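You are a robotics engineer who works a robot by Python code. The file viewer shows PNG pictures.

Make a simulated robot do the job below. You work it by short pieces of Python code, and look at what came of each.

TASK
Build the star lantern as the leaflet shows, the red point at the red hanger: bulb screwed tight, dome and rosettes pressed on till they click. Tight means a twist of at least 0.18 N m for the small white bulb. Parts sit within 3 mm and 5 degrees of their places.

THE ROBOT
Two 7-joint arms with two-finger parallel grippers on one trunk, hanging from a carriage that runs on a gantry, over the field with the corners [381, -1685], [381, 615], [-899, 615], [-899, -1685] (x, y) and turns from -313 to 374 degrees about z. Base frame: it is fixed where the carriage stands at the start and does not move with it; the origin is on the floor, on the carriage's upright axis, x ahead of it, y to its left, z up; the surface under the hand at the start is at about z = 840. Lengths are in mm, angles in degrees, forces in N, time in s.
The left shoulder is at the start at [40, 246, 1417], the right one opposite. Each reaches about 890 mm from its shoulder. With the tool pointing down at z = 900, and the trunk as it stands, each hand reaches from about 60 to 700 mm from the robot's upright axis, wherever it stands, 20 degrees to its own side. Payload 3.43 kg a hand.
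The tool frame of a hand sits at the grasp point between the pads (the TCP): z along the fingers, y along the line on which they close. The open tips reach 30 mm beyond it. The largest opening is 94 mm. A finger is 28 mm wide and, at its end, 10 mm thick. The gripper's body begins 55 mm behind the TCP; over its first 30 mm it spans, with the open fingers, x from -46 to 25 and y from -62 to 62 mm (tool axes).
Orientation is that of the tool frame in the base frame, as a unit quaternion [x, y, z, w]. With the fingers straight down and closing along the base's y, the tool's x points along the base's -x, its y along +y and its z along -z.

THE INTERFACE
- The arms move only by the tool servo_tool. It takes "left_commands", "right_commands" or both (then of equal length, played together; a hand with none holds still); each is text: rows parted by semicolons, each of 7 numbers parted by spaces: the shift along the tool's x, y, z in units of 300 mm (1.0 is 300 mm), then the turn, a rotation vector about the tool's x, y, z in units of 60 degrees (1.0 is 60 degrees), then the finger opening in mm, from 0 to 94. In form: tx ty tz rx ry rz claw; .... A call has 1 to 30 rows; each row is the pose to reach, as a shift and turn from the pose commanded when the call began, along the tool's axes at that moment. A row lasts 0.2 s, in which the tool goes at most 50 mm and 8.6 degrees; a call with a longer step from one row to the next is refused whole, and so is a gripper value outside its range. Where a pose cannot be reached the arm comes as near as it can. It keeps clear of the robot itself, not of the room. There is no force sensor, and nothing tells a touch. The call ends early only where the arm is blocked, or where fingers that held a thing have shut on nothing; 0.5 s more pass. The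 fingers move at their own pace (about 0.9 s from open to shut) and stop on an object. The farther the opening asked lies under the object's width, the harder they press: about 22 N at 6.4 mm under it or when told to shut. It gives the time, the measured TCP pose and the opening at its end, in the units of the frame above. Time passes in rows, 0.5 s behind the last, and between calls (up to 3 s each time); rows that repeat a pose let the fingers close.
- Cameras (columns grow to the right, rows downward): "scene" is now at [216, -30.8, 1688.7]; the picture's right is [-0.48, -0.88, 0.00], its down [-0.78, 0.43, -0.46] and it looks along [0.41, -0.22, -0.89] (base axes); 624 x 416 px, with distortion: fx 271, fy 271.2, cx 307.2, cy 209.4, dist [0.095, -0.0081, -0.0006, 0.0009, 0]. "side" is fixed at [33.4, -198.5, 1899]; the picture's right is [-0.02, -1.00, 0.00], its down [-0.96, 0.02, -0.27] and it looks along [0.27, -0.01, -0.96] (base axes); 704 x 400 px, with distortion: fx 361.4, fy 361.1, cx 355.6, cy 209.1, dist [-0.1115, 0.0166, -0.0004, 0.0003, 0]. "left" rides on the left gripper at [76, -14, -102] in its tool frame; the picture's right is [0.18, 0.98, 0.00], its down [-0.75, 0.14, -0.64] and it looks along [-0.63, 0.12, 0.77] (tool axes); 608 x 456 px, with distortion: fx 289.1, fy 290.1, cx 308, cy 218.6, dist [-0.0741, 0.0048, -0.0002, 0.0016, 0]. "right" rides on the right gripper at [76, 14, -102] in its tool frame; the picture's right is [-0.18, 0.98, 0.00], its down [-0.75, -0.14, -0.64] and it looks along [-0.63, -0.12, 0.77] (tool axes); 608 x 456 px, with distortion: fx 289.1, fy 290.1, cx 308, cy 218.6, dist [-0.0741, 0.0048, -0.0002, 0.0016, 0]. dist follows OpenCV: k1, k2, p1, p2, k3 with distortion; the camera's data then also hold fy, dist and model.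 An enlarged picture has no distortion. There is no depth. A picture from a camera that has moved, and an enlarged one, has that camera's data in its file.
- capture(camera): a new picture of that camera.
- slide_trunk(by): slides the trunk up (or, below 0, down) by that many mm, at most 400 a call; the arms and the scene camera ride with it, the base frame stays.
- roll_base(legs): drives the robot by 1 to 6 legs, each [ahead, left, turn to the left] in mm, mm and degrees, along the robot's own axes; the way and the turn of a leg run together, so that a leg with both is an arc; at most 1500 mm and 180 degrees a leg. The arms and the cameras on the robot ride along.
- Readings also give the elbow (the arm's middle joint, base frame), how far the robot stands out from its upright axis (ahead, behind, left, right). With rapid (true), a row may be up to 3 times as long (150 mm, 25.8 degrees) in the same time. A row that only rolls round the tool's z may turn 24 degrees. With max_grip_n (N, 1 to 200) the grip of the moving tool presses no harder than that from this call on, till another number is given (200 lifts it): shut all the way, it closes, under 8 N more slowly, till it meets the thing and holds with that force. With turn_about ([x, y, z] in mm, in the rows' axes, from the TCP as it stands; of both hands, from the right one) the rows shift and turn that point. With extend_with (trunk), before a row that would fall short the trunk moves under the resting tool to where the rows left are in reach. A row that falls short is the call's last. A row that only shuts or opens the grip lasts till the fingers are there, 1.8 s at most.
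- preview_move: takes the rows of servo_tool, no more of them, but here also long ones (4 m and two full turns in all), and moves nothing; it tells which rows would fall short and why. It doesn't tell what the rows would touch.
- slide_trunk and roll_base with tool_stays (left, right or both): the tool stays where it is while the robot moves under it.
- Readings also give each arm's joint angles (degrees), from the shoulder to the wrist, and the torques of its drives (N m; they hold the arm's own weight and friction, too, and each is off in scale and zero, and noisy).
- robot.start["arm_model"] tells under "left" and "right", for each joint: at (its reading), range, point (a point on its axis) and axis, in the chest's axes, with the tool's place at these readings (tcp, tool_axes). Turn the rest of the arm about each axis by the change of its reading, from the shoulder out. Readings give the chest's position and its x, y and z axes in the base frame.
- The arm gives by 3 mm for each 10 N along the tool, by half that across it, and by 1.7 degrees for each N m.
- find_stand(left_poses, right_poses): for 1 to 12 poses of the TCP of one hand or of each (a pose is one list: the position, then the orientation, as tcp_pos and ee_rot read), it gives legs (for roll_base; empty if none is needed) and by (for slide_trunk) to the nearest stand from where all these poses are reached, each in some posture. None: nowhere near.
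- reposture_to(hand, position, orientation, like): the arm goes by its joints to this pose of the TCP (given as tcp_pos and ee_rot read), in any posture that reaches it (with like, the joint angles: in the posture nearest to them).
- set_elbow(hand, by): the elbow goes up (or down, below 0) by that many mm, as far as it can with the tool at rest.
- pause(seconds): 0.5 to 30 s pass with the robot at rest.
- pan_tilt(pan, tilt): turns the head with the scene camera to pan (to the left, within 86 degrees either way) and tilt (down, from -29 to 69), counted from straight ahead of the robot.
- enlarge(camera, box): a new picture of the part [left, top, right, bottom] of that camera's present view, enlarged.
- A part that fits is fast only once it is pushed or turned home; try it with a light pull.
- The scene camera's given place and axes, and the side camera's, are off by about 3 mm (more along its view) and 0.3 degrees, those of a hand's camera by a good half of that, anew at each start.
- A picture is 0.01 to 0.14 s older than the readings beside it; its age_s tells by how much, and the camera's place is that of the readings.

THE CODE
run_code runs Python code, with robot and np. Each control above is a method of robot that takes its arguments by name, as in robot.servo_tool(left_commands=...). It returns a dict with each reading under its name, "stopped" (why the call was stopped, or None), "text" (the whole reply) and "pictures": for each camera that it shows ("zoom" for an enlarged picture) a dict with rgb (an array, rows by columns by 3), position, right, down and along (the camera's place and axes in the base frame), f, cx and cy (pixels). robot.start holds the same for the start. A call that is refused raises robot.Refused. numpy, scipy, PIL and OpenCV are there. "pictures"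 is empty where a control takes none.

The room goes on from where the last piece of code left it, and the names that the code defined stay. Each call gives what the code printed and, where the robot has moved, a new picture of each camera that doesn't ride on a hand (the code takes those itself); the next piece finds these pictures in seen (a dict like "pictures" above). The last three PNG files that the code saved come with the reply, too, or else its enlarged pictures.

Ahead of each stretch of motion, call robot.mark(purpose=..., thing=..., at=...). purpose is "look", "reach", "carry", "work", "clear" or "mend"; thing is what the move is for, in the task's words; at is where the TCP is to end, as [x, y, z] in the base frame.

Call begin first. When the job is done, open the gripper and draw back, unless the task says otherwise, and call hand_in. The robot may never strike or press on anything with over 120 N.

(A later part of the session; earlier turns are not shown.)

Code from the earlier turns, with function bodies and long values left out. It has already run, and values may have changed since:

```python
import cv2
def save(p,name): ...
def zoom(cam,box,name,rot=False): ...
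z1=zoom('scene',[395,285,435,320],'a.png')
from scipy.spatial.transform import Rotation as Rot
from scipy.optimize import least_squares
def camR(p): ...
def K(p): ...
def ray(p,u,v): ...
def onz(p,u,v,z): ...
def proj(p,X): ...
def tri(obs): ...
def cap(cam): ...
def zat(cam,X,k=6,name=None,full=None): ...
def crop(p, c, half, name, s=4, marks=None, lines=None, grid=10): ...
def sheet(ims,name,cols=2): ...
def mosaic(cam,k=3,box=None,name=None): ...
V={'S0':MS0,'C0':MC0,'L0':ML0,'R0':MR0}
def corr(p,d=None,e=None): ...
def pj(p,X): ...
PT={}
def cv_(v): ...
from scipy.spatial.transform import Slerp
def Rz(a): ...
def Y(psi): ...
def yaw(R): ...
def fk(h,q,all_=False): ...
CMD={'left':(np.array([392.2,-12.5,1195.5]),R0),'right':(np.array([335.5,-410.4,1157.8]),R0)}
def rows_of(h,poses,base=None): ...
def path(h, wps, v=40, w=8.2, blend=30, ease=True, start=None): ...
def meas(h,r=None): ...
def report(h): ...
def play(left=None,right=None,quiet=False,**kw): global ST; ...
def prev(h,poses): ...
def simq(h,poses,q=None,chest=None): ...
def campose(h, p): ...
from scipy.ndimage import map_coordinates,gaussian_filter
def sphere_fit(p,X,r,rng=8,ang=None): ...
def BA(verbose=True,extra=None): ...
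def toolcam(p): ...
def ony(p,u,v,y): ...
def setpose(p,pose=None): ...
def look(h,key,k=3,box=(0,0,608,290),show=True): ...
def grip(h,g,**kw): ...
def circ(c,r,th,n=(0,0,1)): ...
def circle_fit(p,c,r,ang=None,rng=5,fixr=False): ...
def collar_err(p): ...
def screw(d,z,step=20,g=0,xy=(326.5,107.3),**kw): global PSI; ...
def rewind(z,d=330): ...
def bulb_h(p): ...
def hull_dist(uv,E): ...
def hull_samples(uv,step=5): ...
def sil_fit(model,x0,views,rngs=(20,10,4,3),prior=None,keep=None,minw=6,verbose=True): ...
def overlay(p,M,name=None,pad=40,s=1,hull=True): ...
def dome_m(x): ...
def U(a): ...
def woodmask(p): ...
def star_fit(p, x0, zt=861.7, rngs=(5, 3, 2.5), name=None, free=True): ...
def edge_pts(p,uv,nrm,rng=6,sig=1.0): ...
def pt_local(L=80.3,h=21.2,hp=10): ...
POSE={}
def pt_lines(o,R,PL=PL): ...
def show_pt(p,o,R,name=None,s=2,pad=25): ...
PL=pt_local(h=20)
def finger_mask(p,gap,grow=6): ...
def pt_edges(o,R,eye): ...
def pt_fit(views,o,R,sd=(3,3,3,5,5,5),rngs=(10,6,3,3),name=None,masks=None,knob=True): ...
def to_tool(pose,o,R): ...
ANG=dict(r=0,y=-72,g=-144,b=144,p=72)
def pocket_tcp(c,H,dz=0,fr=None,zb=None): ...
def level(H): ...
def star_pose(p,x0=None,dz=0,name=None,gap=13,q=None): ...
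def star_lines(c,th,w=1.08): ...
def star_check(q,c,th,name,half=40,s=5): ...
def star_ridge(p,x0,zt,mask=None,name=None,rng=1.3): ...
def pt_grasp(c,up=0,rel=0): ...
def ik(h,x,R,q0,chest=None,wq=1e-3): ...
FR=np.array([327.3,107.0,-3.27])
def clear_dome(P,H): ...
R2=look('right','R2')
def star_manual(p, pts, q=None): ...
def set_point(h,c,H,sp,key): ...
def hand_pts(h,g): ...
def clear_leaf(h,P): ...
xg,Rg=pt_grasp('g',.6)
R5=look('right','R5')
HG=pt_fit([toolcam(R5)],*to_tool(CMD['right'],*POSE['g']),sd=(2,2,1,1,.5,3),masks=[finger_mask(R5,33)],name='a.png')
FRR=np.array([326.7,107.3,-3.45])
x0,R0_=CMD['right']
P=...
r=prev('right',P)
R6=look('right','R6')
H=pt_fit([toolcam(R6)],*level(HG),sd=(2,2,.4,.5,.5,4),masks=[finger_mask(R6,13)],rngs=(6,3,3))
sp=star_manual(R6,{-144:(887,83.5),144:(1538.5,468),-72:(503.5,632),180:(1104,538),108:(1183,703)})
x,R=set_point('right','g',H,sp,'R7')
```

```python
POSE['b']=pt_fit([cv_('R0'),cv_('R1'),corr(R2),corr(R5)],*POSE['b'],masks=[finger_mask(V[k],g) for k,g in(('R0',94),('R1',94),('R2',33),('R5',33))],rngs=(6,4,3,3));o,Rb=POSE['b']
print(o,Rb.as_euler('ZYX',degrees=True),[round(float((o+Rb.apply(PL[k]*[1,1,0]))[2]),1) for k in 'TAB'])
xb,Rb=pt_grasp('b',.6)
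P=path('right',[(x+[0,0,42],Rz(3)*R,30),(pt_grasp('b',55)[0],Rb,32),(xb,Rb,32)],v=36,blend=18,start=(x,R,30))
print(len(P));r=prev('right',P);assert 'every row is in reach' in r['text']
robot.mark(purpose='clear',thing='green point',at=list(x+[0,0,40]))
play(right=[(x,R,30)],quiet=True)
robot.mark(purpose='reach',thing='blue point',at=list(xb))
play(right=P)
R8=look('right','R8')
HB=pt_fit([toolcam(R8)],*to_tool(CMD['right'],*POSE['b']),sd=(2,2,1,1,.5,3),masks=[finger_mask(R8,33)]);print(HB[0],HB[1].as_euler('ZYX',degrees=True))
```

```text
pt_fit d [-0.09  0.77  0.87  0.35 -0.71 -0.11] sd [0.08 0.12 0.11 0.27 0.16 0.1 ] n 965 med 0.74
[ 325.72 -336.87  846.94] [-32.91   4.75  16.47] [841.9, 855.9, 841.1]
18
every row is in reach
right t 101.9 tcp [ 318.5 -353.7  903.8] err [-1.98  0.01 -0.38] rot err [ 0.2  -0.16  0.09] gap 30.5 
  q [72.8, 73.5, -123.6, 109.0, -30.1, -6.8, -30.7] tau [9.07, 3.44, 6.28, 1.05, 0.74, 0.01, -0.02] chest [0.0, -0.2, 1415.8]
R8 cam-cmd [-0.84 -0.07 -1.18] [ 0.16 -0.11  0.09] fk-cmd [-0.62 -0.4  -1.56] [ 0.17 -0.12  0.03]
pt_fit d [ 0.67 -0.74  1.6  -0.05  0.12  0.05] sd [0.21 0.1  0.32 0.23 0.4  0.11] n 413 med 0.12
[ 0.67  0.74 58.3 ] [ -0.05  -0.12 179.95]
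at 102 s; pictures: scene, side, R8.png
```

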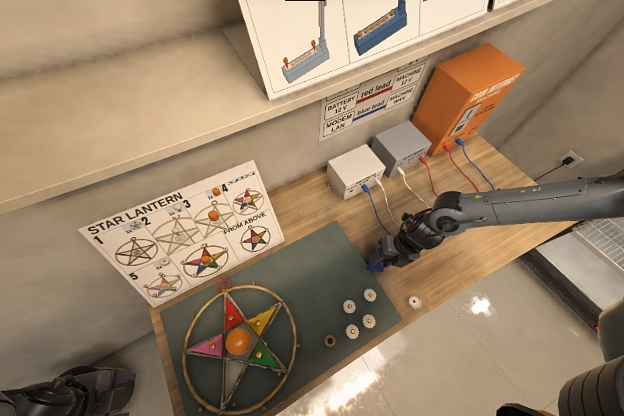

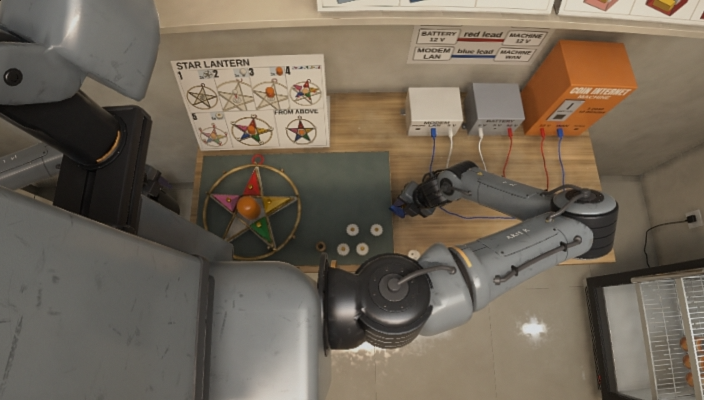

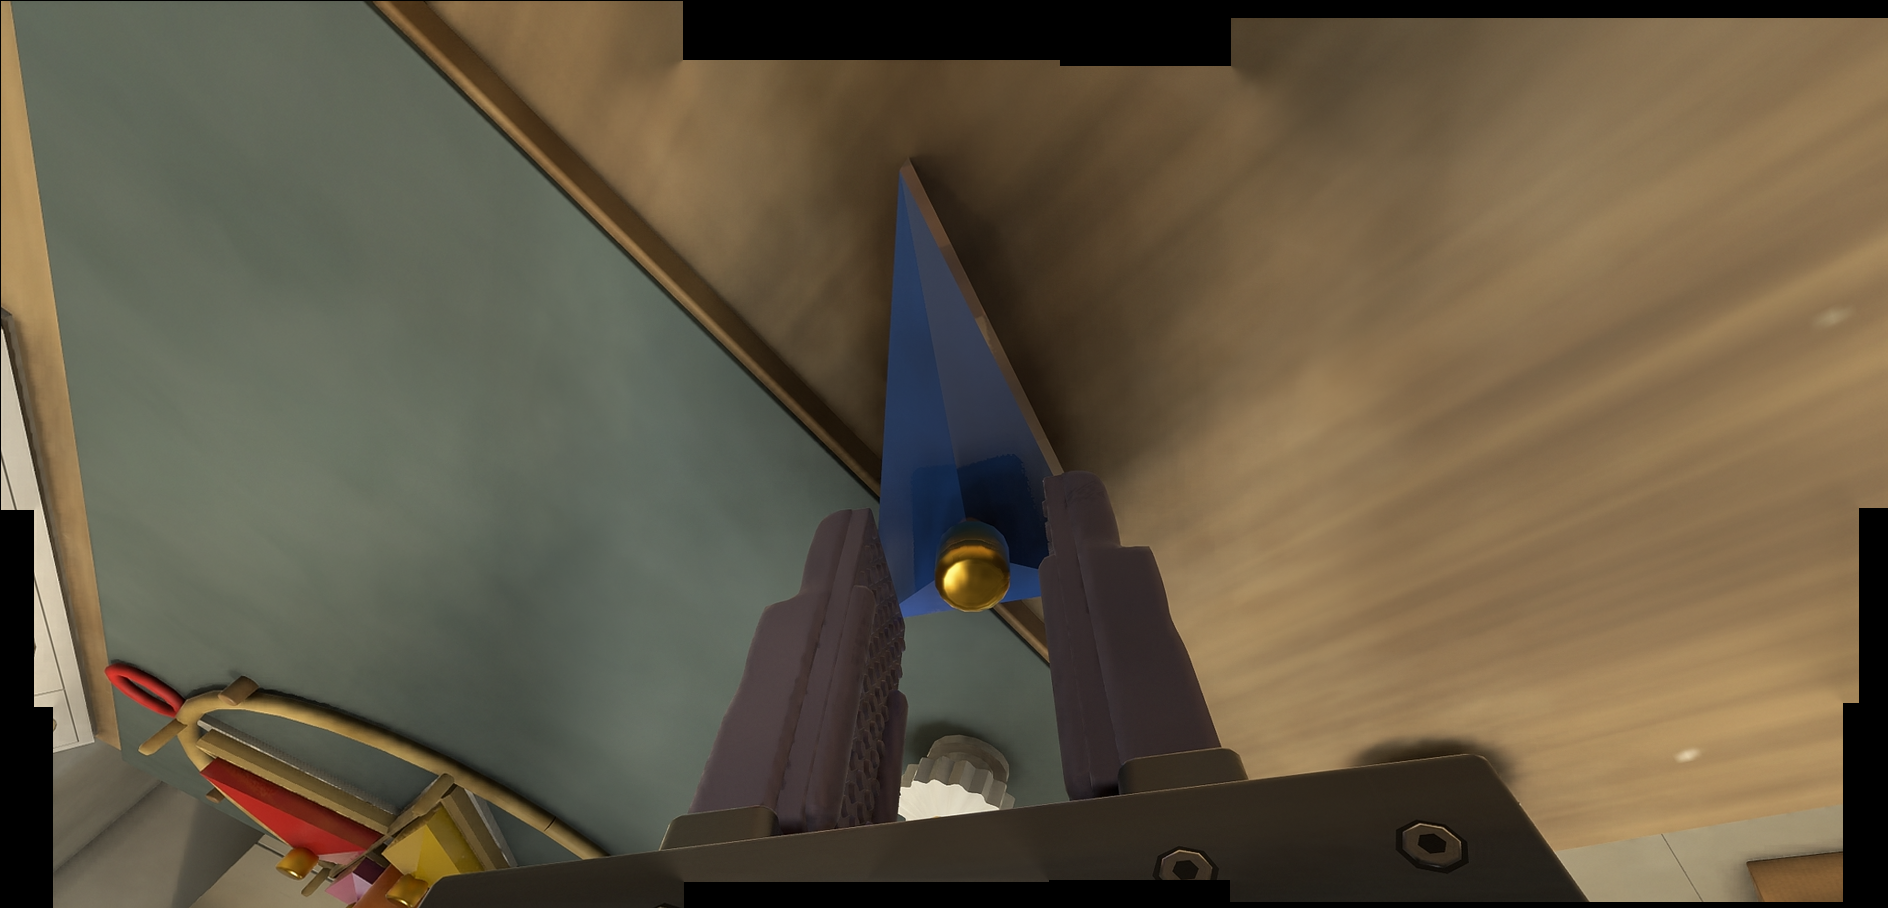

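```python
FRR=np.array([327.0,106.4,-3.4]);HB=(np.array([.5,.1,58.3]),HB[1])
x,R=pocket_tcp('b',level(HB),15,FRR)
x0,R0_=CMD['right']
P=path('right',[(x0+[-2,-6,45],R0_,0),([305,-270,978],Y(175),0),([275,-100,978],Y(240),0),([254,115,974],Y(314),0),(x+[-2,1,36],R,0),(x,R,0)],v=36,blend=18,w=8.4,start=(x0,R0_,0))
print(len(P),clear_dome(P,HB));r=prev('right',P)
assert clear_dome(P,HB)>10 and 'every row is in reach' in r['text']
grip('right',0)
robot.mark(purpose='carry',thing='blue point',at=list(x-[0,0,15]))
play(right=P)
R9=look('right','R9')
H=pt_fit([toolcam(R9)],*level(HB),sd=(2,2,.4,.5,.5,4),masks=[finger_mask(R9,13)],rngs=(6,3,3));print(H[0],H[1].as_euler('ZYX',degrees=True))
sp=star_pose(R9,FRR,-.8);print(sp);star_check(corr(R9),sp[0],sp[1],'a.png')
```

```text
25 11.594987985214424
every row is in reach
right t 102.9 tcp [ 321.1 -353.8  905.1] err [ 0.62 -0.09  0.92] rot err [ 0.09 -0.13  0.09] gap 12.8 
  q [73.0, 73.6, -123.6, 109.2, -30.3, -6.9, -30.6] tau [8.57, 2.4, 6.31, 0.78, 0.76, 0.08, -0.07] chest [0.0, -0.3, 1415.8]
right t 108.4 tcp [277.9 146.1 927.2] err [-0.17 -0.36 -0.9 ] rot err [ 0.11 -0.04  0.18] gap 12.8 
  q [71.2, -18.6, -115.4, 78.9, -67.8, -13.9, -131.9] tau [13.01, -5.1, 8.08, 0.06, 0.39, -0.04, -0.07] chest [-0.5, 1.0, 1418.4]
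R9 cam-cmd [-0.73 -0.05 -0.73] [ 0.09 -0.06  0.21] fk-cmd [-1.13  0.32 -0.13] [ 0.05 -0.03  0.11]
pt_fit d [ 0.52 -0.59 -0.04 -0.96 -0.16  0.09] sd [0.22 0.11 0.39 0.24 0.46 0.11] n 354 med 0.13
[ 1.02  0.69 58.34] [ -0.13   0.16 179.04]
(array([326.31, 105.98, 866.61]), -3.56, [1, 0, 12, 9, 0], 0.041)
at 108 s; pictures: scene, side, R9.png, a.png
```

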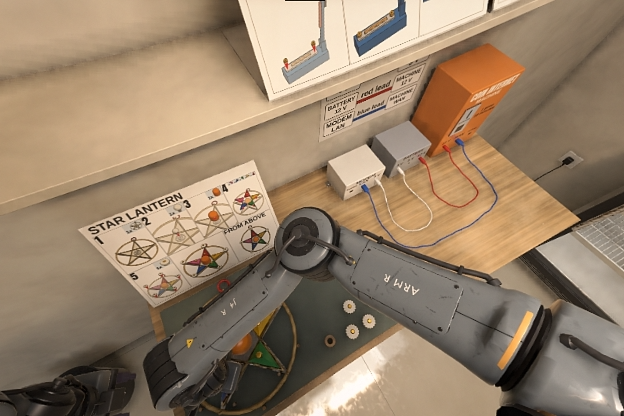

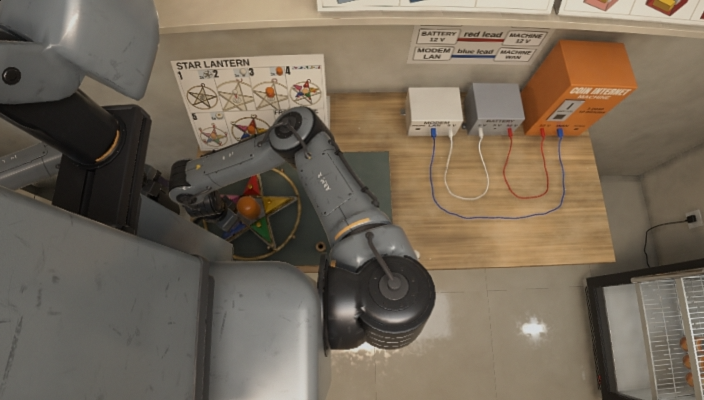

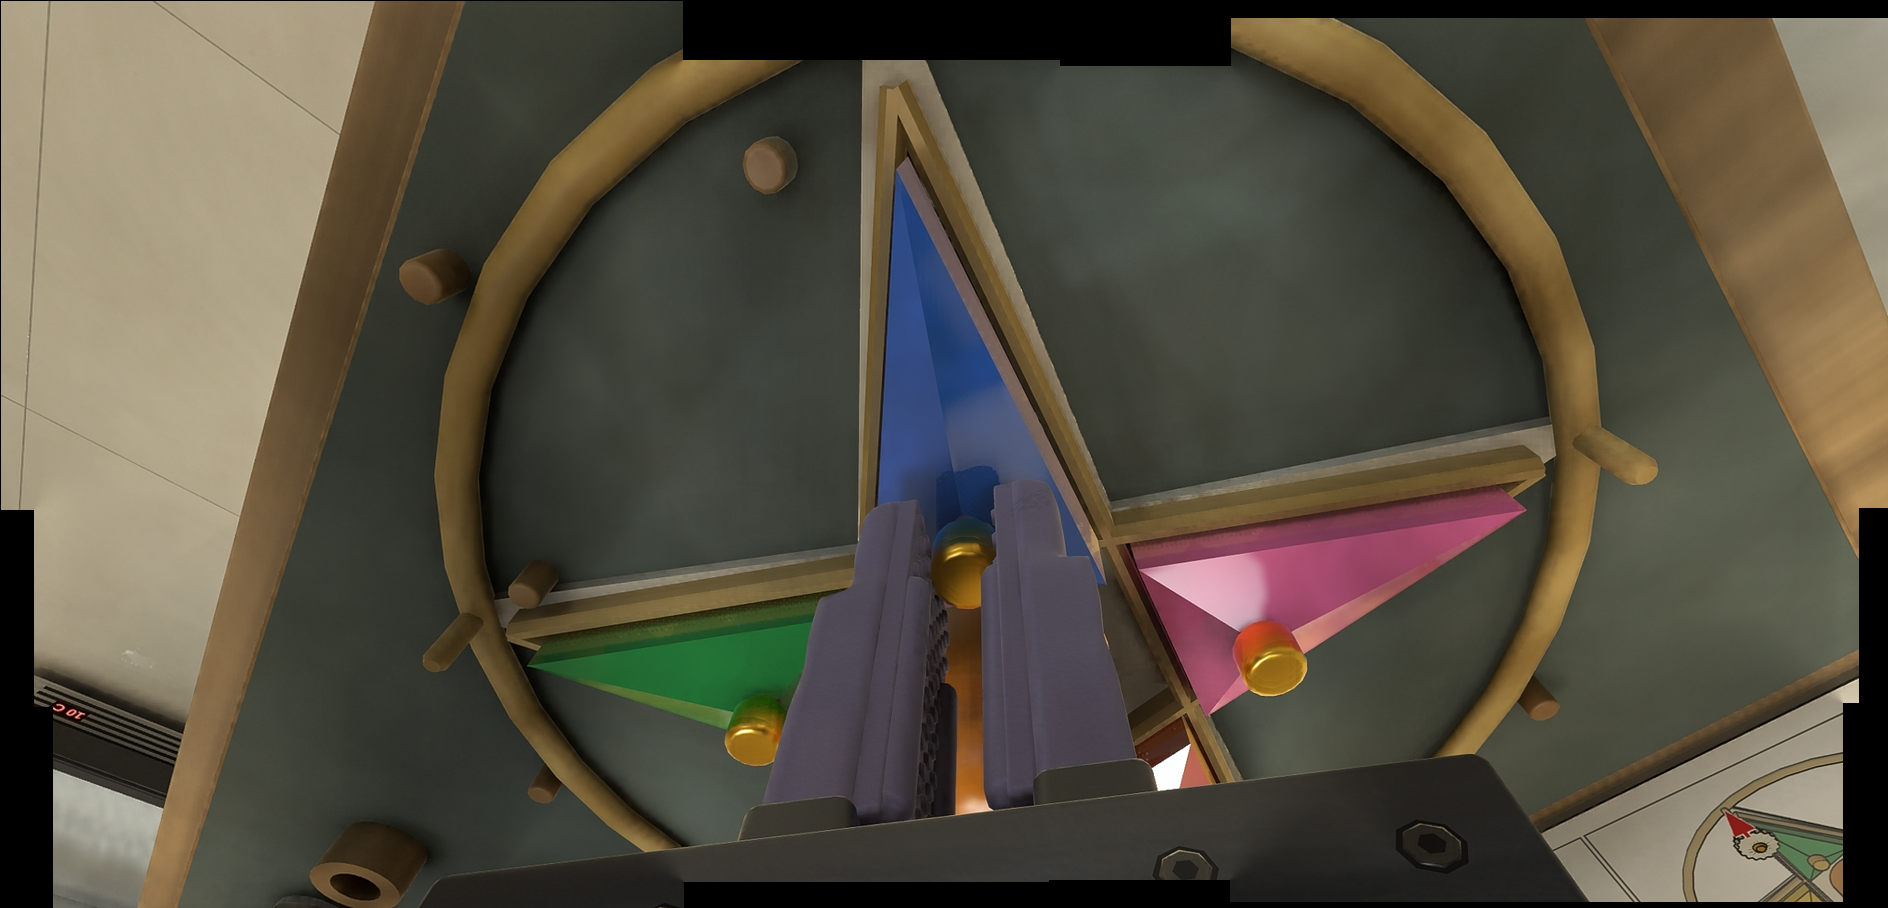

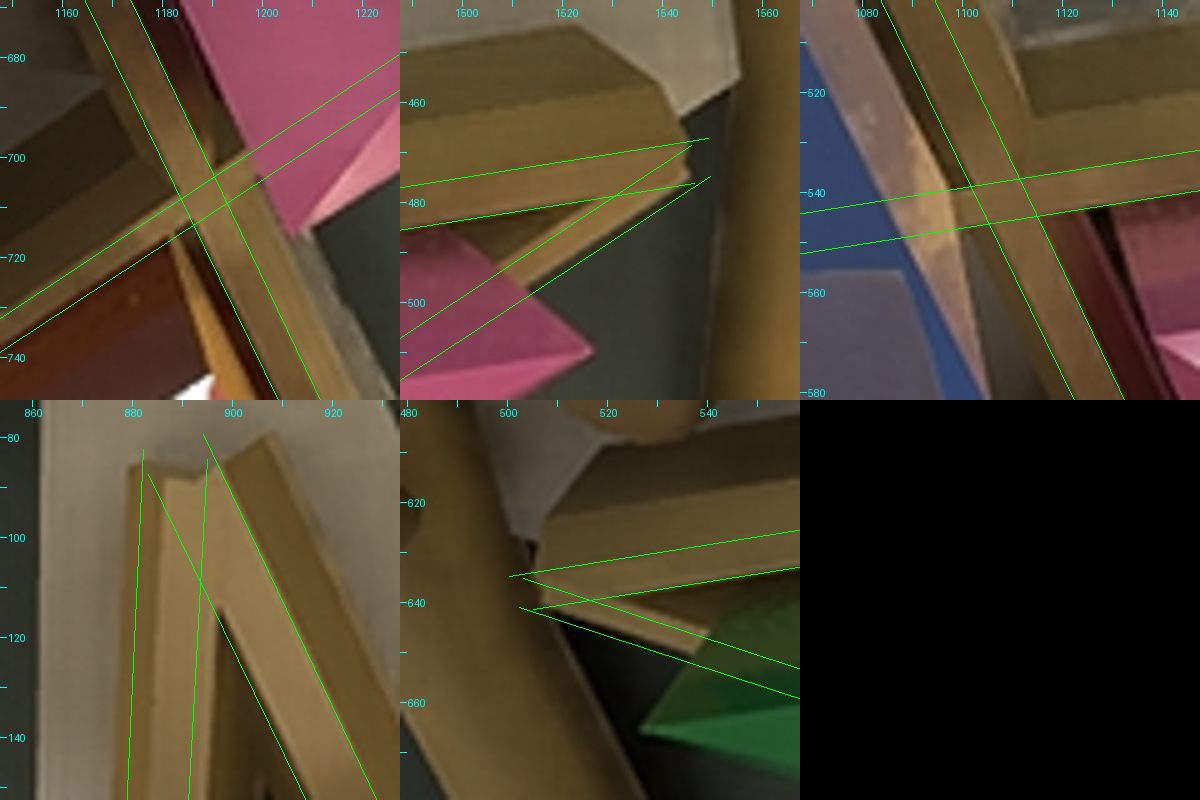

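```python
sp=star_manual(R9,{144:(892,88.7),72:(1545,472),-144:(506.5,637),108:(1108.5,541.5),36:(1188,707)});print(sp)
assert abs(sp[2]).max()<2.5
H=(np.array([1.0,.35,58.35]),H[1])
x,R=set_point('right','b',H,sp,'R10')
```

```text
(array([326.98, 105.69, 865.37]), np.float64(-3.5822813172285937), array([-0.25, -0.67, -0.42,  0.29,  0.69,  0.18,  0.17,  0.06,  0.02,  0.5 ]))
[278.4  145.39 914.02] -39.71541549141642
right t 109.5 tcp [279.1 144.9 915.7] err [ 0.7  -0.49  2.38] rot err [ 0.11 -0.04  0.35] gap 12.8 
  q [70.1, -19.0, -116.7, 77.0, -66.3, -14.0, -133.1] tau [12.3, -4.19, 6.44, -0.18, 0.32, -0.35, -0.12] chest [-0.4, 1.0, 1418.5]
R10 cam-cmd [-1.21  0.1   1.35] [ 0.06 -0.03  0.4 ] fk-cmd [-0.43  2.05  2.78] [ 0.16 -0.04  0.31]
pt_fit d [ 0.04  0.42 -0.02  0.2   0.37 -0.21] sd [0.34 0.14 0.37 0.32 0.82 0.13] n 345 med 0.12
[ 1.04 -0.07 58.37] [   0.08   -0.37 -179.8 ]
(array([325.45, 105.81, 864.98]), -3.8, [0, 3, 8, 14, 0], 0.028) point bottom below stick top 10.035701134190504
at 109 s; pictures: scene, side, R10.png
```

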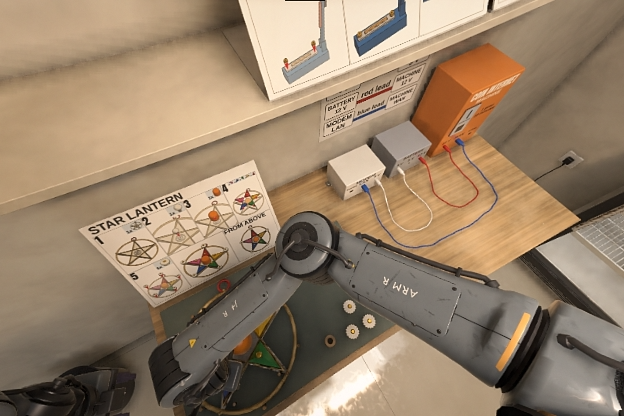

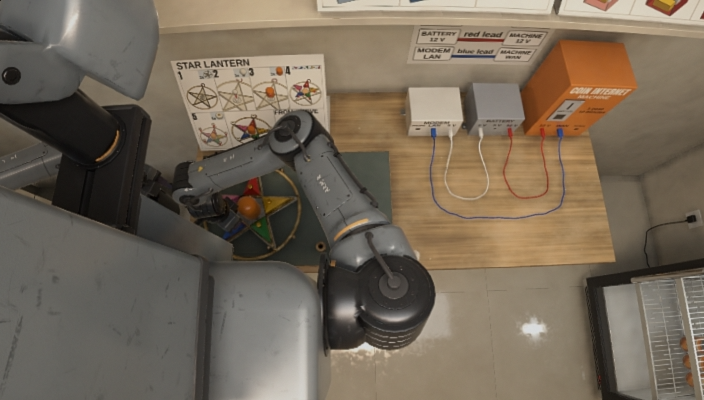

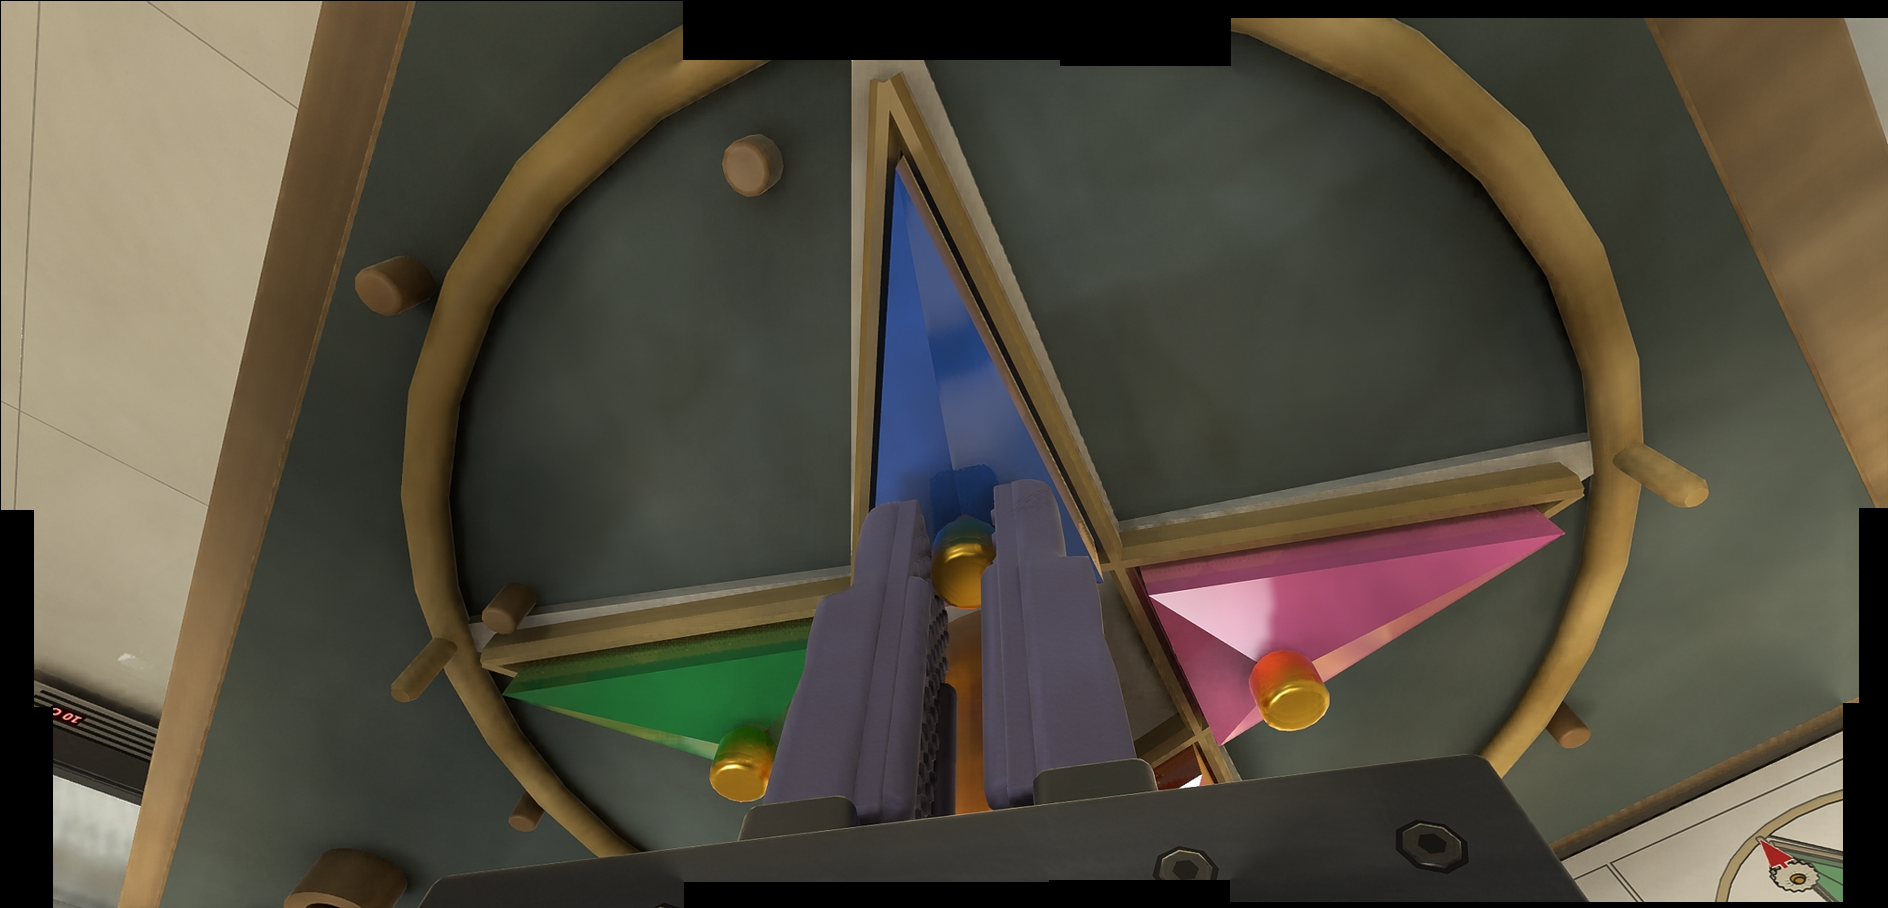

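```python
def basis(n):
    n=np.array(n,float);n/=np.linalg.norm(n);e1=np.array([1.,0,0]) if abs(n[0])<.9 else np.array([0,1.,0]);e1=e1-n*(n@e1);e1/=np.linalg.norm(e1);return e1,np.cross(n,e1),n
def ros_outline(p,c,r0=17.7,mask=None,n=(0,0,1),rngs=(4,2.5,1.2),ang=None,name=None):
    e1,e2,n=basis(n);c=np.array(c,float);im=cv2.GaussianBlur(p['rgb'].astype(np.float32).min(2)+.5*p['rgb'][...,0],(0,0),.8);h,w=im.shape
    th=np.radians(np.arange(0,360,1.5) if ang is None else ang);a=np.zeros(2);D=np.outer(np.cos(th),e1)+np.outer(np.sin(th),e2)
    for rg in rngs:
        rr=r0+a[0]*np.cos(16*th)+a[1]*np.sin(16*th);off=np.arange(-rg-.3,rg+.31,.1)
        uv=pj(p,(c+(rr[:,None]+off)[...,None]*D[:,None]).reshape(-1,3)).reshape(len(th),-1,2)
        ok=(uv.min((1,2))>2)&(uv[...,0].max(1)<w-3)&(uv[...,1].max(1)<h-3)
        if mask is not None: ok[ok]=~mask[uv[ok][...,1].astype(int),uv[ok][...,0].astype(int)].any(1)
        pr_=map_coordinates(im,[uv[...,1],uv[...,0]],order=1);g=pr_[:,:-6]-pr_[:,6:];r=rr+off[3:-3][g.argmax(1)];ok&=g.max(1)>8
        A=np.c_[np.ones(len(th)),np.cos(th),np.sin(th),np.cos(16*th),np.sin(16*th)]
        s=least_squares(lambda x:(A@x-r)[ok],[r0,0,0,*a],loss='cauchy',f_scale=.5 if rg>2 else .25);pts=c+r[ok,None]*D[ok]
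        r0=s.x[0];c=c+s.x[1]*e1+s.x[2]*e2;a=s.x[3:]
    if name:
        uv=pj(p,pts);rr=r0+a[0]*np.cos(16*th)+a[1]*np.sin(16*th);L=pj(p,c+rr[:,None]*D);hf=int(np.ptp(L,axis=0).max()/2+50);crop(p,pj(p,c)[0],hf,name,3,lines=[L],grid=20)
    return c,round(float(r0),3),round(float(np.hypot(*a)),2),round(float(np.degrees(np.arctan2(a[1],a[0]))/16),2),int(ok.sum()),round(float(np.median(abs(s.fun))),2)
RO={}
for n,ks in(('ro1',('L1','L2','L15','L25')),('ro2',('L1','C0')),('ro3',('L1','L15','L16','L25')),('ro4',('L1','L2','L15'))):
    ob=[];rs=[]
    for k in ks:
        q=cv_(k);f=ros_outline(q,np.r_[PT[n][:2],874]);print(n,k,f);ob.append((q,*pj(q,f[0])[0]));rs.append(f)
    X,e=tri(ob);print('  ->',X,e,[round(f[1]*(o[0]['position'][2]-X[2])/(o[0]['position'][2]-874),2) for f,o in zip(rs,ob)]);RO[n]=(X,np.mean([f[3] for f in rs]))
f=ros_outline(cv_('L16'),RO['ro3'][0],name='a.png')
```

```text
ro1 L1 (array([ 258.15, -196.9 ,  874.  ]), 16.923, 0.9, 0.08, 240, 0.01)
ro1 L2 (array([ 258.18, -196.58,  874.  ]), 16.831, 0.91, 0.05, 240, 0.0)
ro1 L15 (array([ 259.07, -197.25,  874.  ]), 16.887, 0.91, 0.11, 240, 0.0)
ro1 L25 (array([ 259.37, -197.83,  874.  ]), 16.857, 0.91, 0.15, 240, 0.0)
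  -> [ 258.07 -197.77  872.18] [0.15 0.31 0.29 0.17] [np.float64(17.07), np.float64(17.06), np.float64(17.04), np.float64(17.08)]
ro2 L1 (array([ 256.19, -266.13,  874.  ]), 16.927, 0.9, -8.65, 240, 0.01)
ro2 C0 (array([ 256.21, -267.58,  874.  ]), 17.042, 0.89, -8.62, 240, 0.09)
  -> [ 256.11 -268.17  871.65] [0.25 0.25] [np.float64(17.11), np.float64(17.09)]
ro3 L1 (array([ 201.66, -169.28,  874.  ]), 16.958, 0.9, 0.04, 240, 0.01)
ro3 L15 (array([ 202.74, -169.69,  874.  ]), 16.901, 0.9, 0.16, 240, 0.01)
ro3 L16 (array([ 203.07, -169.89,  874.  ]), 16.869, 0.89, 0.16, 240, 0.01)
ro3 L25 (array([ 203.12, -170.43,  874.  ]), 16.849, 0.9, 0.12, 240, 0.0)
  -> [ 201.14 -170.    872.06] [0.23 0.28 0.24 0.12] [np.float64(17.11), np.float64(17.06), np.float64(17.13), np.float64(17.08)]
ro4 L1 (array([ 201.72, -223.69,  874.  ]), 16.958, 0.89, 0.02, 240, 0.01)
ro4 L2 (array([ 202.07, -223.2 ,  874.  ]), 16.845, 0.89, 0.01, 240, 0.0)
ro4 L15 (array([ 202.81, -224.06,  874.  ]), 16.919, 0.9, 0.09, 240, 0.01)
  -> [ 201.06 -224.96  871.96] [0.13 0.24 0.35] [np.float64(17.12), np.float64(17.1), np.float64(17.09)]
at 109 s; pictures: a.png
```

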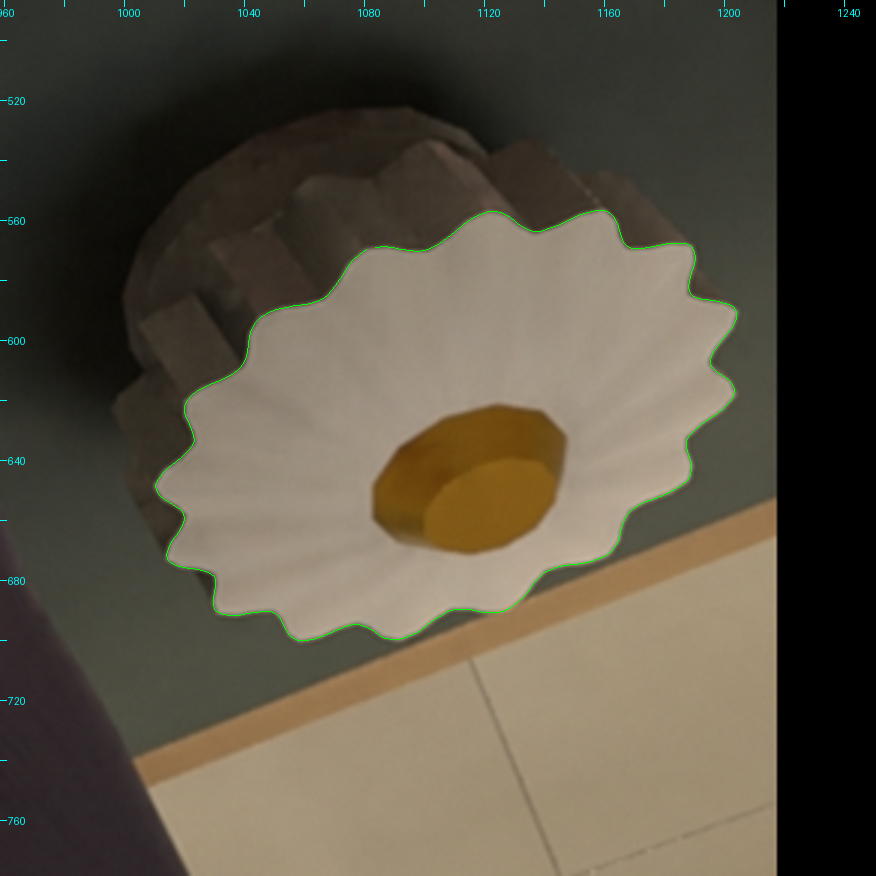

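```python
q=cv_('L16');T=onz(q,1122,557,872);o,d=ray(q,1102,534);t=((T[:2]-o[:2])@d[:2])/(d[:2]@d[:2]);print('tooth bottom',o+t*d,T)
print('hub',circle_fit(q,[201.14,-170,851.8],14,np.arange(-50,30,3),rng=6))
def disc_fit(views,c,n,r,rngs=(8,4,3),fixr=False,masks=None,sdn=1e3):
    c=np.array(c,float);n=np.array(n,float);ang=np.arange(0,360,4)
    for rng in rngs:
        Es=[]
        for j,p in enumerate(views):
            uv=pj(p,circ(c,r,ang,n));t=pj(p,circ(c,r,ang+1,n))-uv;nn=np.c_[t[:,1],-t[:,0]];nn/=np.linalg.norm(nn,axis=1)[:,None];h,w=p['rgb'].shape[:2]
            ok=(uv.min(1)>rng+2)&(uv[:,0]<w-rng-2)&(uv[:,1]<h-rng-2)
            if masks and masks[j] is not None: ok[ok]=masks[j][uv[ok,1].astype(int),uv[ok,0].astype(int)]==0
            E,W=edge_pts(p,uv[ok],nn[ok],rng);Es.append(np.array([ray(p,*e)[1] for e in E[W>5]]))
        e1,e2,n=basis(n)
        def f(x):
            m=n+x[3]*e1+x[4]*e2;m/=np.linalg.norm(m);out=[x[3:5]*57/sdn*.1]
            for p,D in zip(views,Es):
                o=p['position'];Q=o+D*(((x[:3]-o)@m)/(D@m))[:,None];out.append(np.linalg.norm(Q-x[:3],axis=1)-(r if fixr else x[5]))
            return np.concatenate(out)
        s=least_squares(f,[*c,0,0,r],loss='cauchy',f_scale=rng*.05);c=s.x[:3];n=n+s.x[3]*e1+s.x[4]*e2;n/=np.linalg.norm(n);r=r if fixr else s.x[5]
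    return c,n,r,np.median(abs(s.fun))
sheet([crop(V['L1'],(1710,592),90,None,4),crop(z1,(315,207),90,None,4),crop(V['R1'],(1830,375),90,None,4)],'a.png',3)
def peg_m(x):
    cx,cy,r,zt=x;th=np.arange(0,360,12)
    return np.concatenate([circ([cx,cy,862],r,th),circ([cx,cy,zt-1],r,th),circ([cx,cy,zt],r-.8,th)])
def peg_fit(views,x0,prior=(2,2,.5,2),**kw):
    def keep(j,S,n):
        ax=pj(views[j],[[*x0[:2],865],[*x0[:2],877]]);d=ax[1]-ax[0];L=np.linalg.norm(d);d/=L;return ((S-ax[0])@d>0)&(n@d>-.3)
    return sil_fit(peg_m,np.array(x0,float),views,rngs=(7,4,2,2),prior=prior,keep=keep,**kw)
for c,ks in(('r',('L23','L24','L26','L27')),('g',('L17','L23','L24','R9','R10')),('y',('L15','L21','R3','R6')),('p',('L17','R3','R9')),('b',('L26','R6'))):
    xp=peg_fit([corr(V[k]) for k in ks],[*(FR[:2]+146.7*U(FR[2]+ANG[c])),3,877.5]);print(c,np.linalg.norm(xp[:2]-[327,106.7]))
```

```text
tooth bottom [ 217.6  -177.26  863.76] [ 217.6  -177.25  872.  ]
hub (array([ 201.36, -170.06,  851.8 ]), np.float64(13.190549240509688), np.float64(0.06741305624564653))
fit [473.49  97.42   3.03 878.59] [(25, 0.71), (29, 1.99), (7, 0.99), (25, 0.51)]
r 146.78531733295375
fit [203.16  27.64   3.04 878.17] [(23, 1.46), (23, 1.46), (17, 0.15), (20, 0.3), (6, 1.41)]
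g 146.92865337065382
fit [363.4  -34.64   2.96 877.36] [(17, 1.48), (23, 0.56), (26, 0.67), (5, 1.0)]
y 145.95666399759446
fit [380.58 242.22   3.01 879.38] [(19, 0.3), (20, 1.25), (28, 0.17)]
p 145.72900583655343
fit [213.15 200.04   3.06 877.96] [(27, 0.3), (26, 0.13)]
b 147.22421828013822
at 109 s; pictures: none, as the robot has not moved
```

View /workdir/runs/start0/a.png

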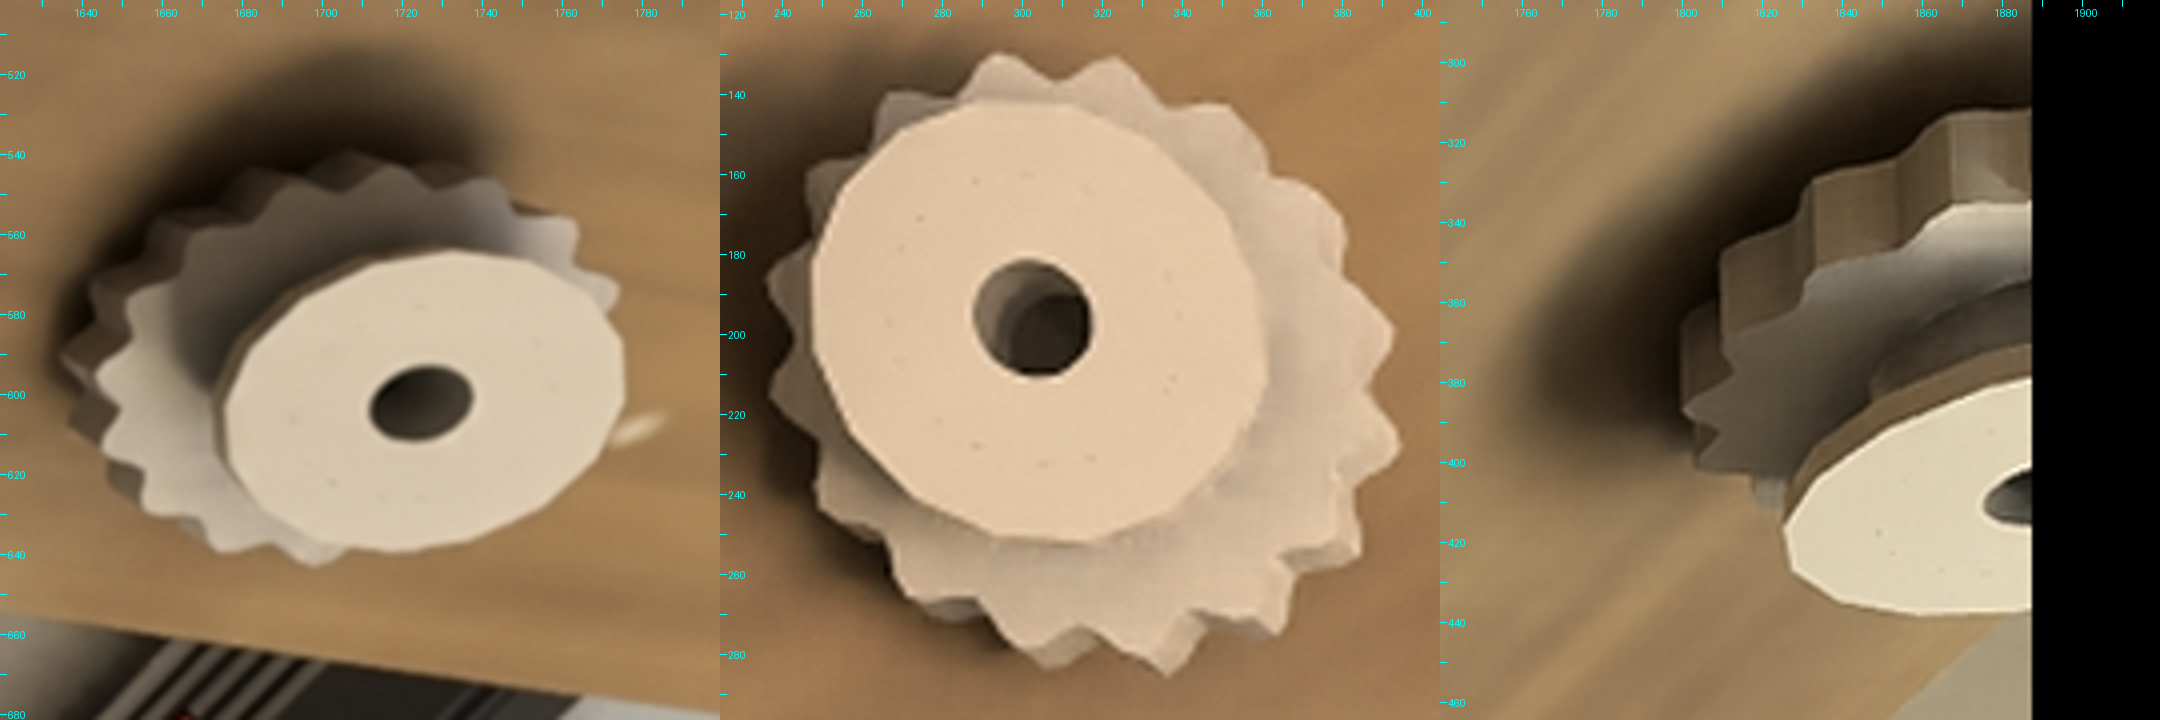

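```python
z1['cam']='scene';vs=[cv_('L1'),corr(z1),cv_('R1')]
best=[]
for n0 in([.15,.3,.94],[.3,.3,.9],[0,.35,.93],[0,0,1]):
    f=disc_fit(vs,PT['flip'],np.array(n0)/np.linalg.norm(n0),13.2,rngs=(10,6,4,3));best.append(f);print(f)
FL=min(best,key=lambda f:f[3]);print('tilt',np.degrees(np.arccos(FL[1][2])),'dir',np.degrees(np.arctan2(FL[1][1],FL[1][0])))
print('hole',disc_fit(vs[:2],FL[0],FL[1],3.4,rngs=(3,2),sdn=.01))
c,n=FL[:2];A=np.arange(0,361,10)
print(ros_outline(vs[1],c-n*12,17.09,n=n,rngs=(1.5,1.2,1),ang=np.arange(170,330,1.5)),c-n*12)
print('lowest rim',circ(c-n*20,18,A,n)[:,2].min(),'button',circ(c-n*27,4.4,A,n)[:,2].min())
sheet([crop(v,pj(v,c-n*8)[0],95,None,3,lines=[pj(v,circ(c-n*h,r,A,n)) for h,r in((0,FL[2]),(0,3.4),(12,18),(20,18))]) for v in vs],'b.png',3)
```

```text
(array([ 183.01, -369.04,  867.92]), array([0.23, 0.35, 0.91]), np.float64(12.899925213513168), np.float64(0.12303364099746439))
(array([ 183.01, -369.04,  867.92]), array([0.23, 0.35, 0.91]), np.float64(12.89992555574779), np.float64(0.12304795222975073))
(array([ 183.01, -369.04,  867.92]), array([0.23, 0.35, 0.91]), np.float64(12.899925147980309), np.float64(0.12302015502421604))
(array([ 183.01, -369.04,  867.92]), array([0.23, 0.35, 0.91]), np.float64(12.899925868458052), np.float64(0.12307684888480175))
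tilt 24.625147899175943 dir 56.77940879019766
hole (array([ 183.07, -369.27,  867.3 ]), array([0.23, 0.35, 0.91]), np.float64(3.3887732795112755), np.float64(0.07396909953229991))
(array([ 179.38, -373.9 ,  857.49]), 17.789, 0.83, 0.29, 107, 0.16) [ 180.27 -373.23  857.01]
lowest rim 842.2417653343887 button 841.5447303435961
at 109 s; pictures: b.png
```

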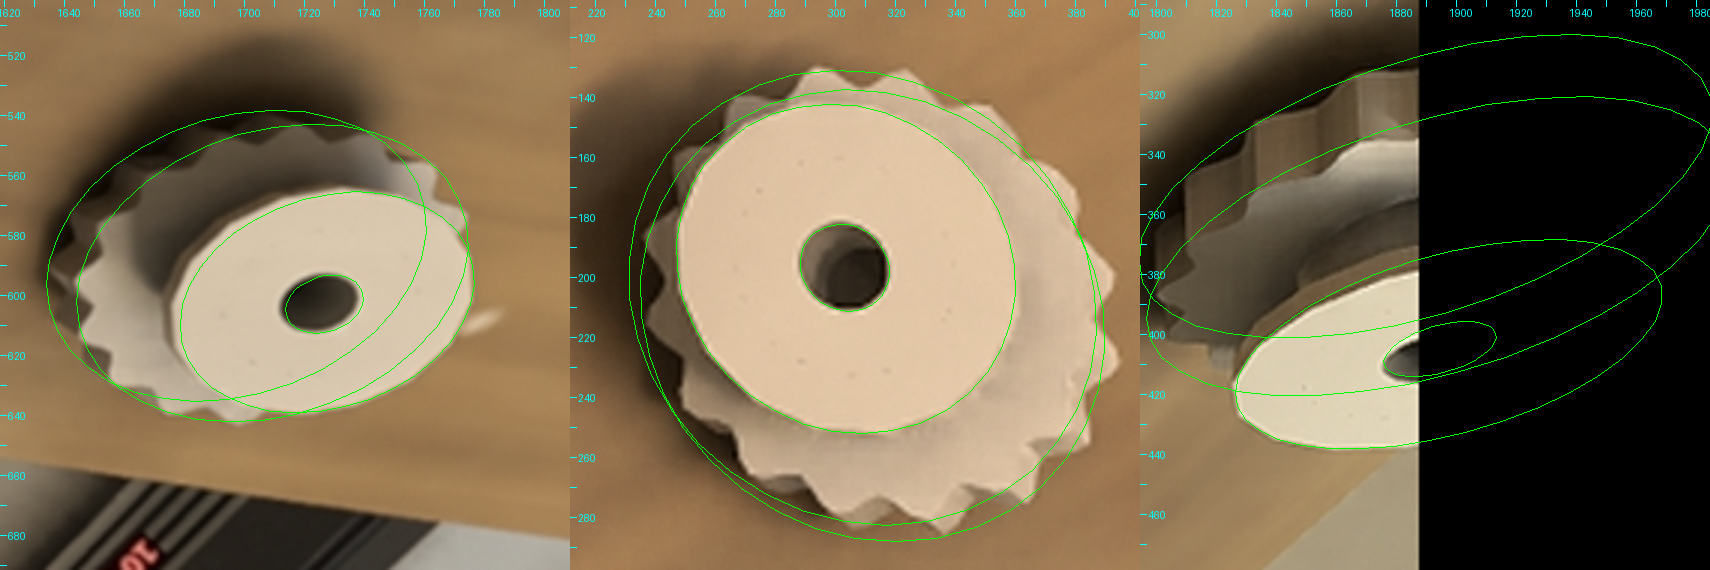

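```python
FRM=np.array([327.0,106.7,-3.35])
PEG={c:np.r_[FRM[:2]+146.5*U(FRM[2]+a),878] for c,a in ANG.items()}
def bestik(h,x,R,chest=None): return min([ik(h,x,R,[75,10,-112,95,-62,-15,j],chest) for j in(-120,0,120)],key=lambda t:t[1])
for h in('left','right'):
    for n in RO: print(h,n,bestik(h,np.r_[RO[n][0][:2],889.3],Y(150)))
    for c in PEG: print(h,'peg',c,bestik(h,np.r_[PEG[c][:2],892],Y(FRM[2]+ANG[c]+180)))
def fclear(c,psi,obst,g=48):
    m=1e9
    for o,r in obst:
        d=Y(psi).inv().apply(np.r_[np.array(o[:2])-c[:2],0]);m=min(m,np.hypot(max(abs(d[0])-14,0),max(abs(abs(d[1])-g/2-5.5)-5.5,0))-r)
    return m
for n in RO:
    ob=[(RO[k][0],18) for k in RO if k!=n]+[((211,-105),14.5)]
    print(n,[(round(p,1),round(fclear(RO[n][0],p,ob))) for p in (RO[n][1]+11.25+22.5*np.arange(8)).tolist()])
```

```text
left ro1 (array([   9.04,  -16.18,  -59.77,   72.07,  -17.1 ,  -90.57, -131.81]), 0.0)
left ro2 (array([  12.79,  -20.  ,  -66.54,   65.32,  -15.24,  -81.58, -126.58]), 26.69)
left ro3 (array([  49.81,  -20.  , -105.43,   71.42,  -76.95,  -35.29,  -27.5 ]), 0.0)
left ro4 (array([   6.94,  -17.64,  -67.85,   71.47,  -13.69,  -90.39, -127.37]), 0.0)
left peg r (array([  69.28,   16.79, -106.81,   73.55,  -62.58,  -12.73,  -36.72]), 0.0)
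left peg y (array([  70.4 ,   -0.35, -115.21,   80.9 ,  -62.32,  -15.55,  -83.52]), 0.0)
left peg g (array([  68.51,    4.54, -125.04,  110.2 ,  -61.91,  -32.36, -133.12]), 0.0)
left peg b (array([  53.25,   47.48, -108.33,  121.89,  -60.23,  -44.22,  117.06]), 0.0)
left peg p (array([  68.94,   44.3 , -111.47,  100.29,  -56.19,  -20.84,   31.21]), 0.0)
right ro1 (array([  54.45,   46.41, -104.33,  116.46,  -61.8 ,  -39.09,    3.14]), 0.0)
right ro2 (array([  56.76,   58.49, -108.24,  118.  ,  -52.99,  -35.76,   -9.81]), 0.0)
right ro3 (array([  53.95,   41.23, -110.96,  121.45,  -62.22,  -45.85,   13.67]), 0.0)
right ro4 (array([  49.77,   54.01, -106.74,  123.44,  -55.98,  -45.54,   -1.41]), 0.0)
right peg r (array([ 43.64, -14.83, -47.67,  36.9 , -62.78, -64.32, -71.23]), 0.0)
right peg y (array([  69.62,   12.26, -113.29,   90.54,  -62.37,  -20.15,   62.81]), 0.0)
right peg g (array([  62.3 ,   -0.57, -117.28,  102.08,  -69.47,  -32.6 ,  160.79]), 0.0)
right peg b (array([  5.63, -13.73, -65.56,  77.46, -12.1 , -92.32, 117.74]), 0.0)
right peg p (array([  27.34,  -20.  ,  -56.42,   53.51,  -36.17,  -71.97, -154.1 ]), 34.72)
ro1 [(11.3, 16), (33.8, 9), (56.3, 10), (78.8, 8), (101.3, 8), (123.8, 9), (146.3, 9), (168.8, 16)]
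ro2 [(2.6, 17), (25.1, 15), (47.6, 17), (70.1, 14), (92.6, 18), (115.1, 30), (137.6, 19), (160.1, 15)]
ro3 [(11.4, 1), (33.9, 2), (56.4, 10), (78.9, 8), (101.4, 11), (123.9, 14), (146.4, 2), (168.9, 1)]
ro4 [(11.3, 1), (33.8, 2), (56.3, 14), (78.8, 10), (101.3, 8), (123.8, 9), (146.3, 2), (168.8, 1)]
at 109 s; pictures: none, as the robot has not moved
```

```python
x,R=CMD['right']
def ros_in_hand(p,gap,z0=17.3,c0=(0,0),name=None):
    tc=toolcam(p);f=ros_outline(tc,[*c0,z0],17.09,mask=finger_mask(p,gap,2),n=(0,0,-1),rngs=(3,1.5,.8,.8),name=name);o=tc['position'];return o+(f[0]-o)*17.09/f[1],f[2:]
xg=np.r_[RO['ro2'][0][:2]+[0,-.4],890];Rg=Y(295.1)
P=path('right',[(x+[-2,1,55],R,36),([258,0,970],Y(310),50),(xg+[0,0,50],Rg,50),(xg,Rg,50)],v=38,blend=18,start=(x,R,30))
r=prev('right',P);assert 'every row is in reach' in r['text']
robot.mark(purpose='clear',thing='blue point',at=list(x+[0,0,55]))
play(right=[(x+[0,0,.5],R,30)],quiet=True)
robot.mark(purpose='reach',thing='rosette',at=list(xg))
play(right=P)
R11=look('right','R11');print(ros_in_hand(R11,50,name='a.png'))
```

```text
every row is in reach
right t 113.6 tcp [ 256.4 -268.2  889.1] err [ 0.29  0.37 -0.9 ] rot err [ 0.04 -0.16 -0.03] gap 49.7 
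  q [70.4, 54.3, -125.8, 118.9, -45.9, -33.0, -150.4] tau [10.34, 2.18, 5.35, 2.78, 0.33, -0.21, -0.07] chest [1.4, 0.0, 1416.6]
R11 cam-cmd [-0.39 -0.54 -1.53] [-0.04 -0.07  0.15] fk-cmd [ 1.86  0.59 -1.08] [ 0.16 -0.12  0.08]
(array([ 0.45, -0.5 , 16.5 ]), (0.95, 11.05, 213, 0.02))
at 114 s; pictures: scene, side, R11.png, a.png
```

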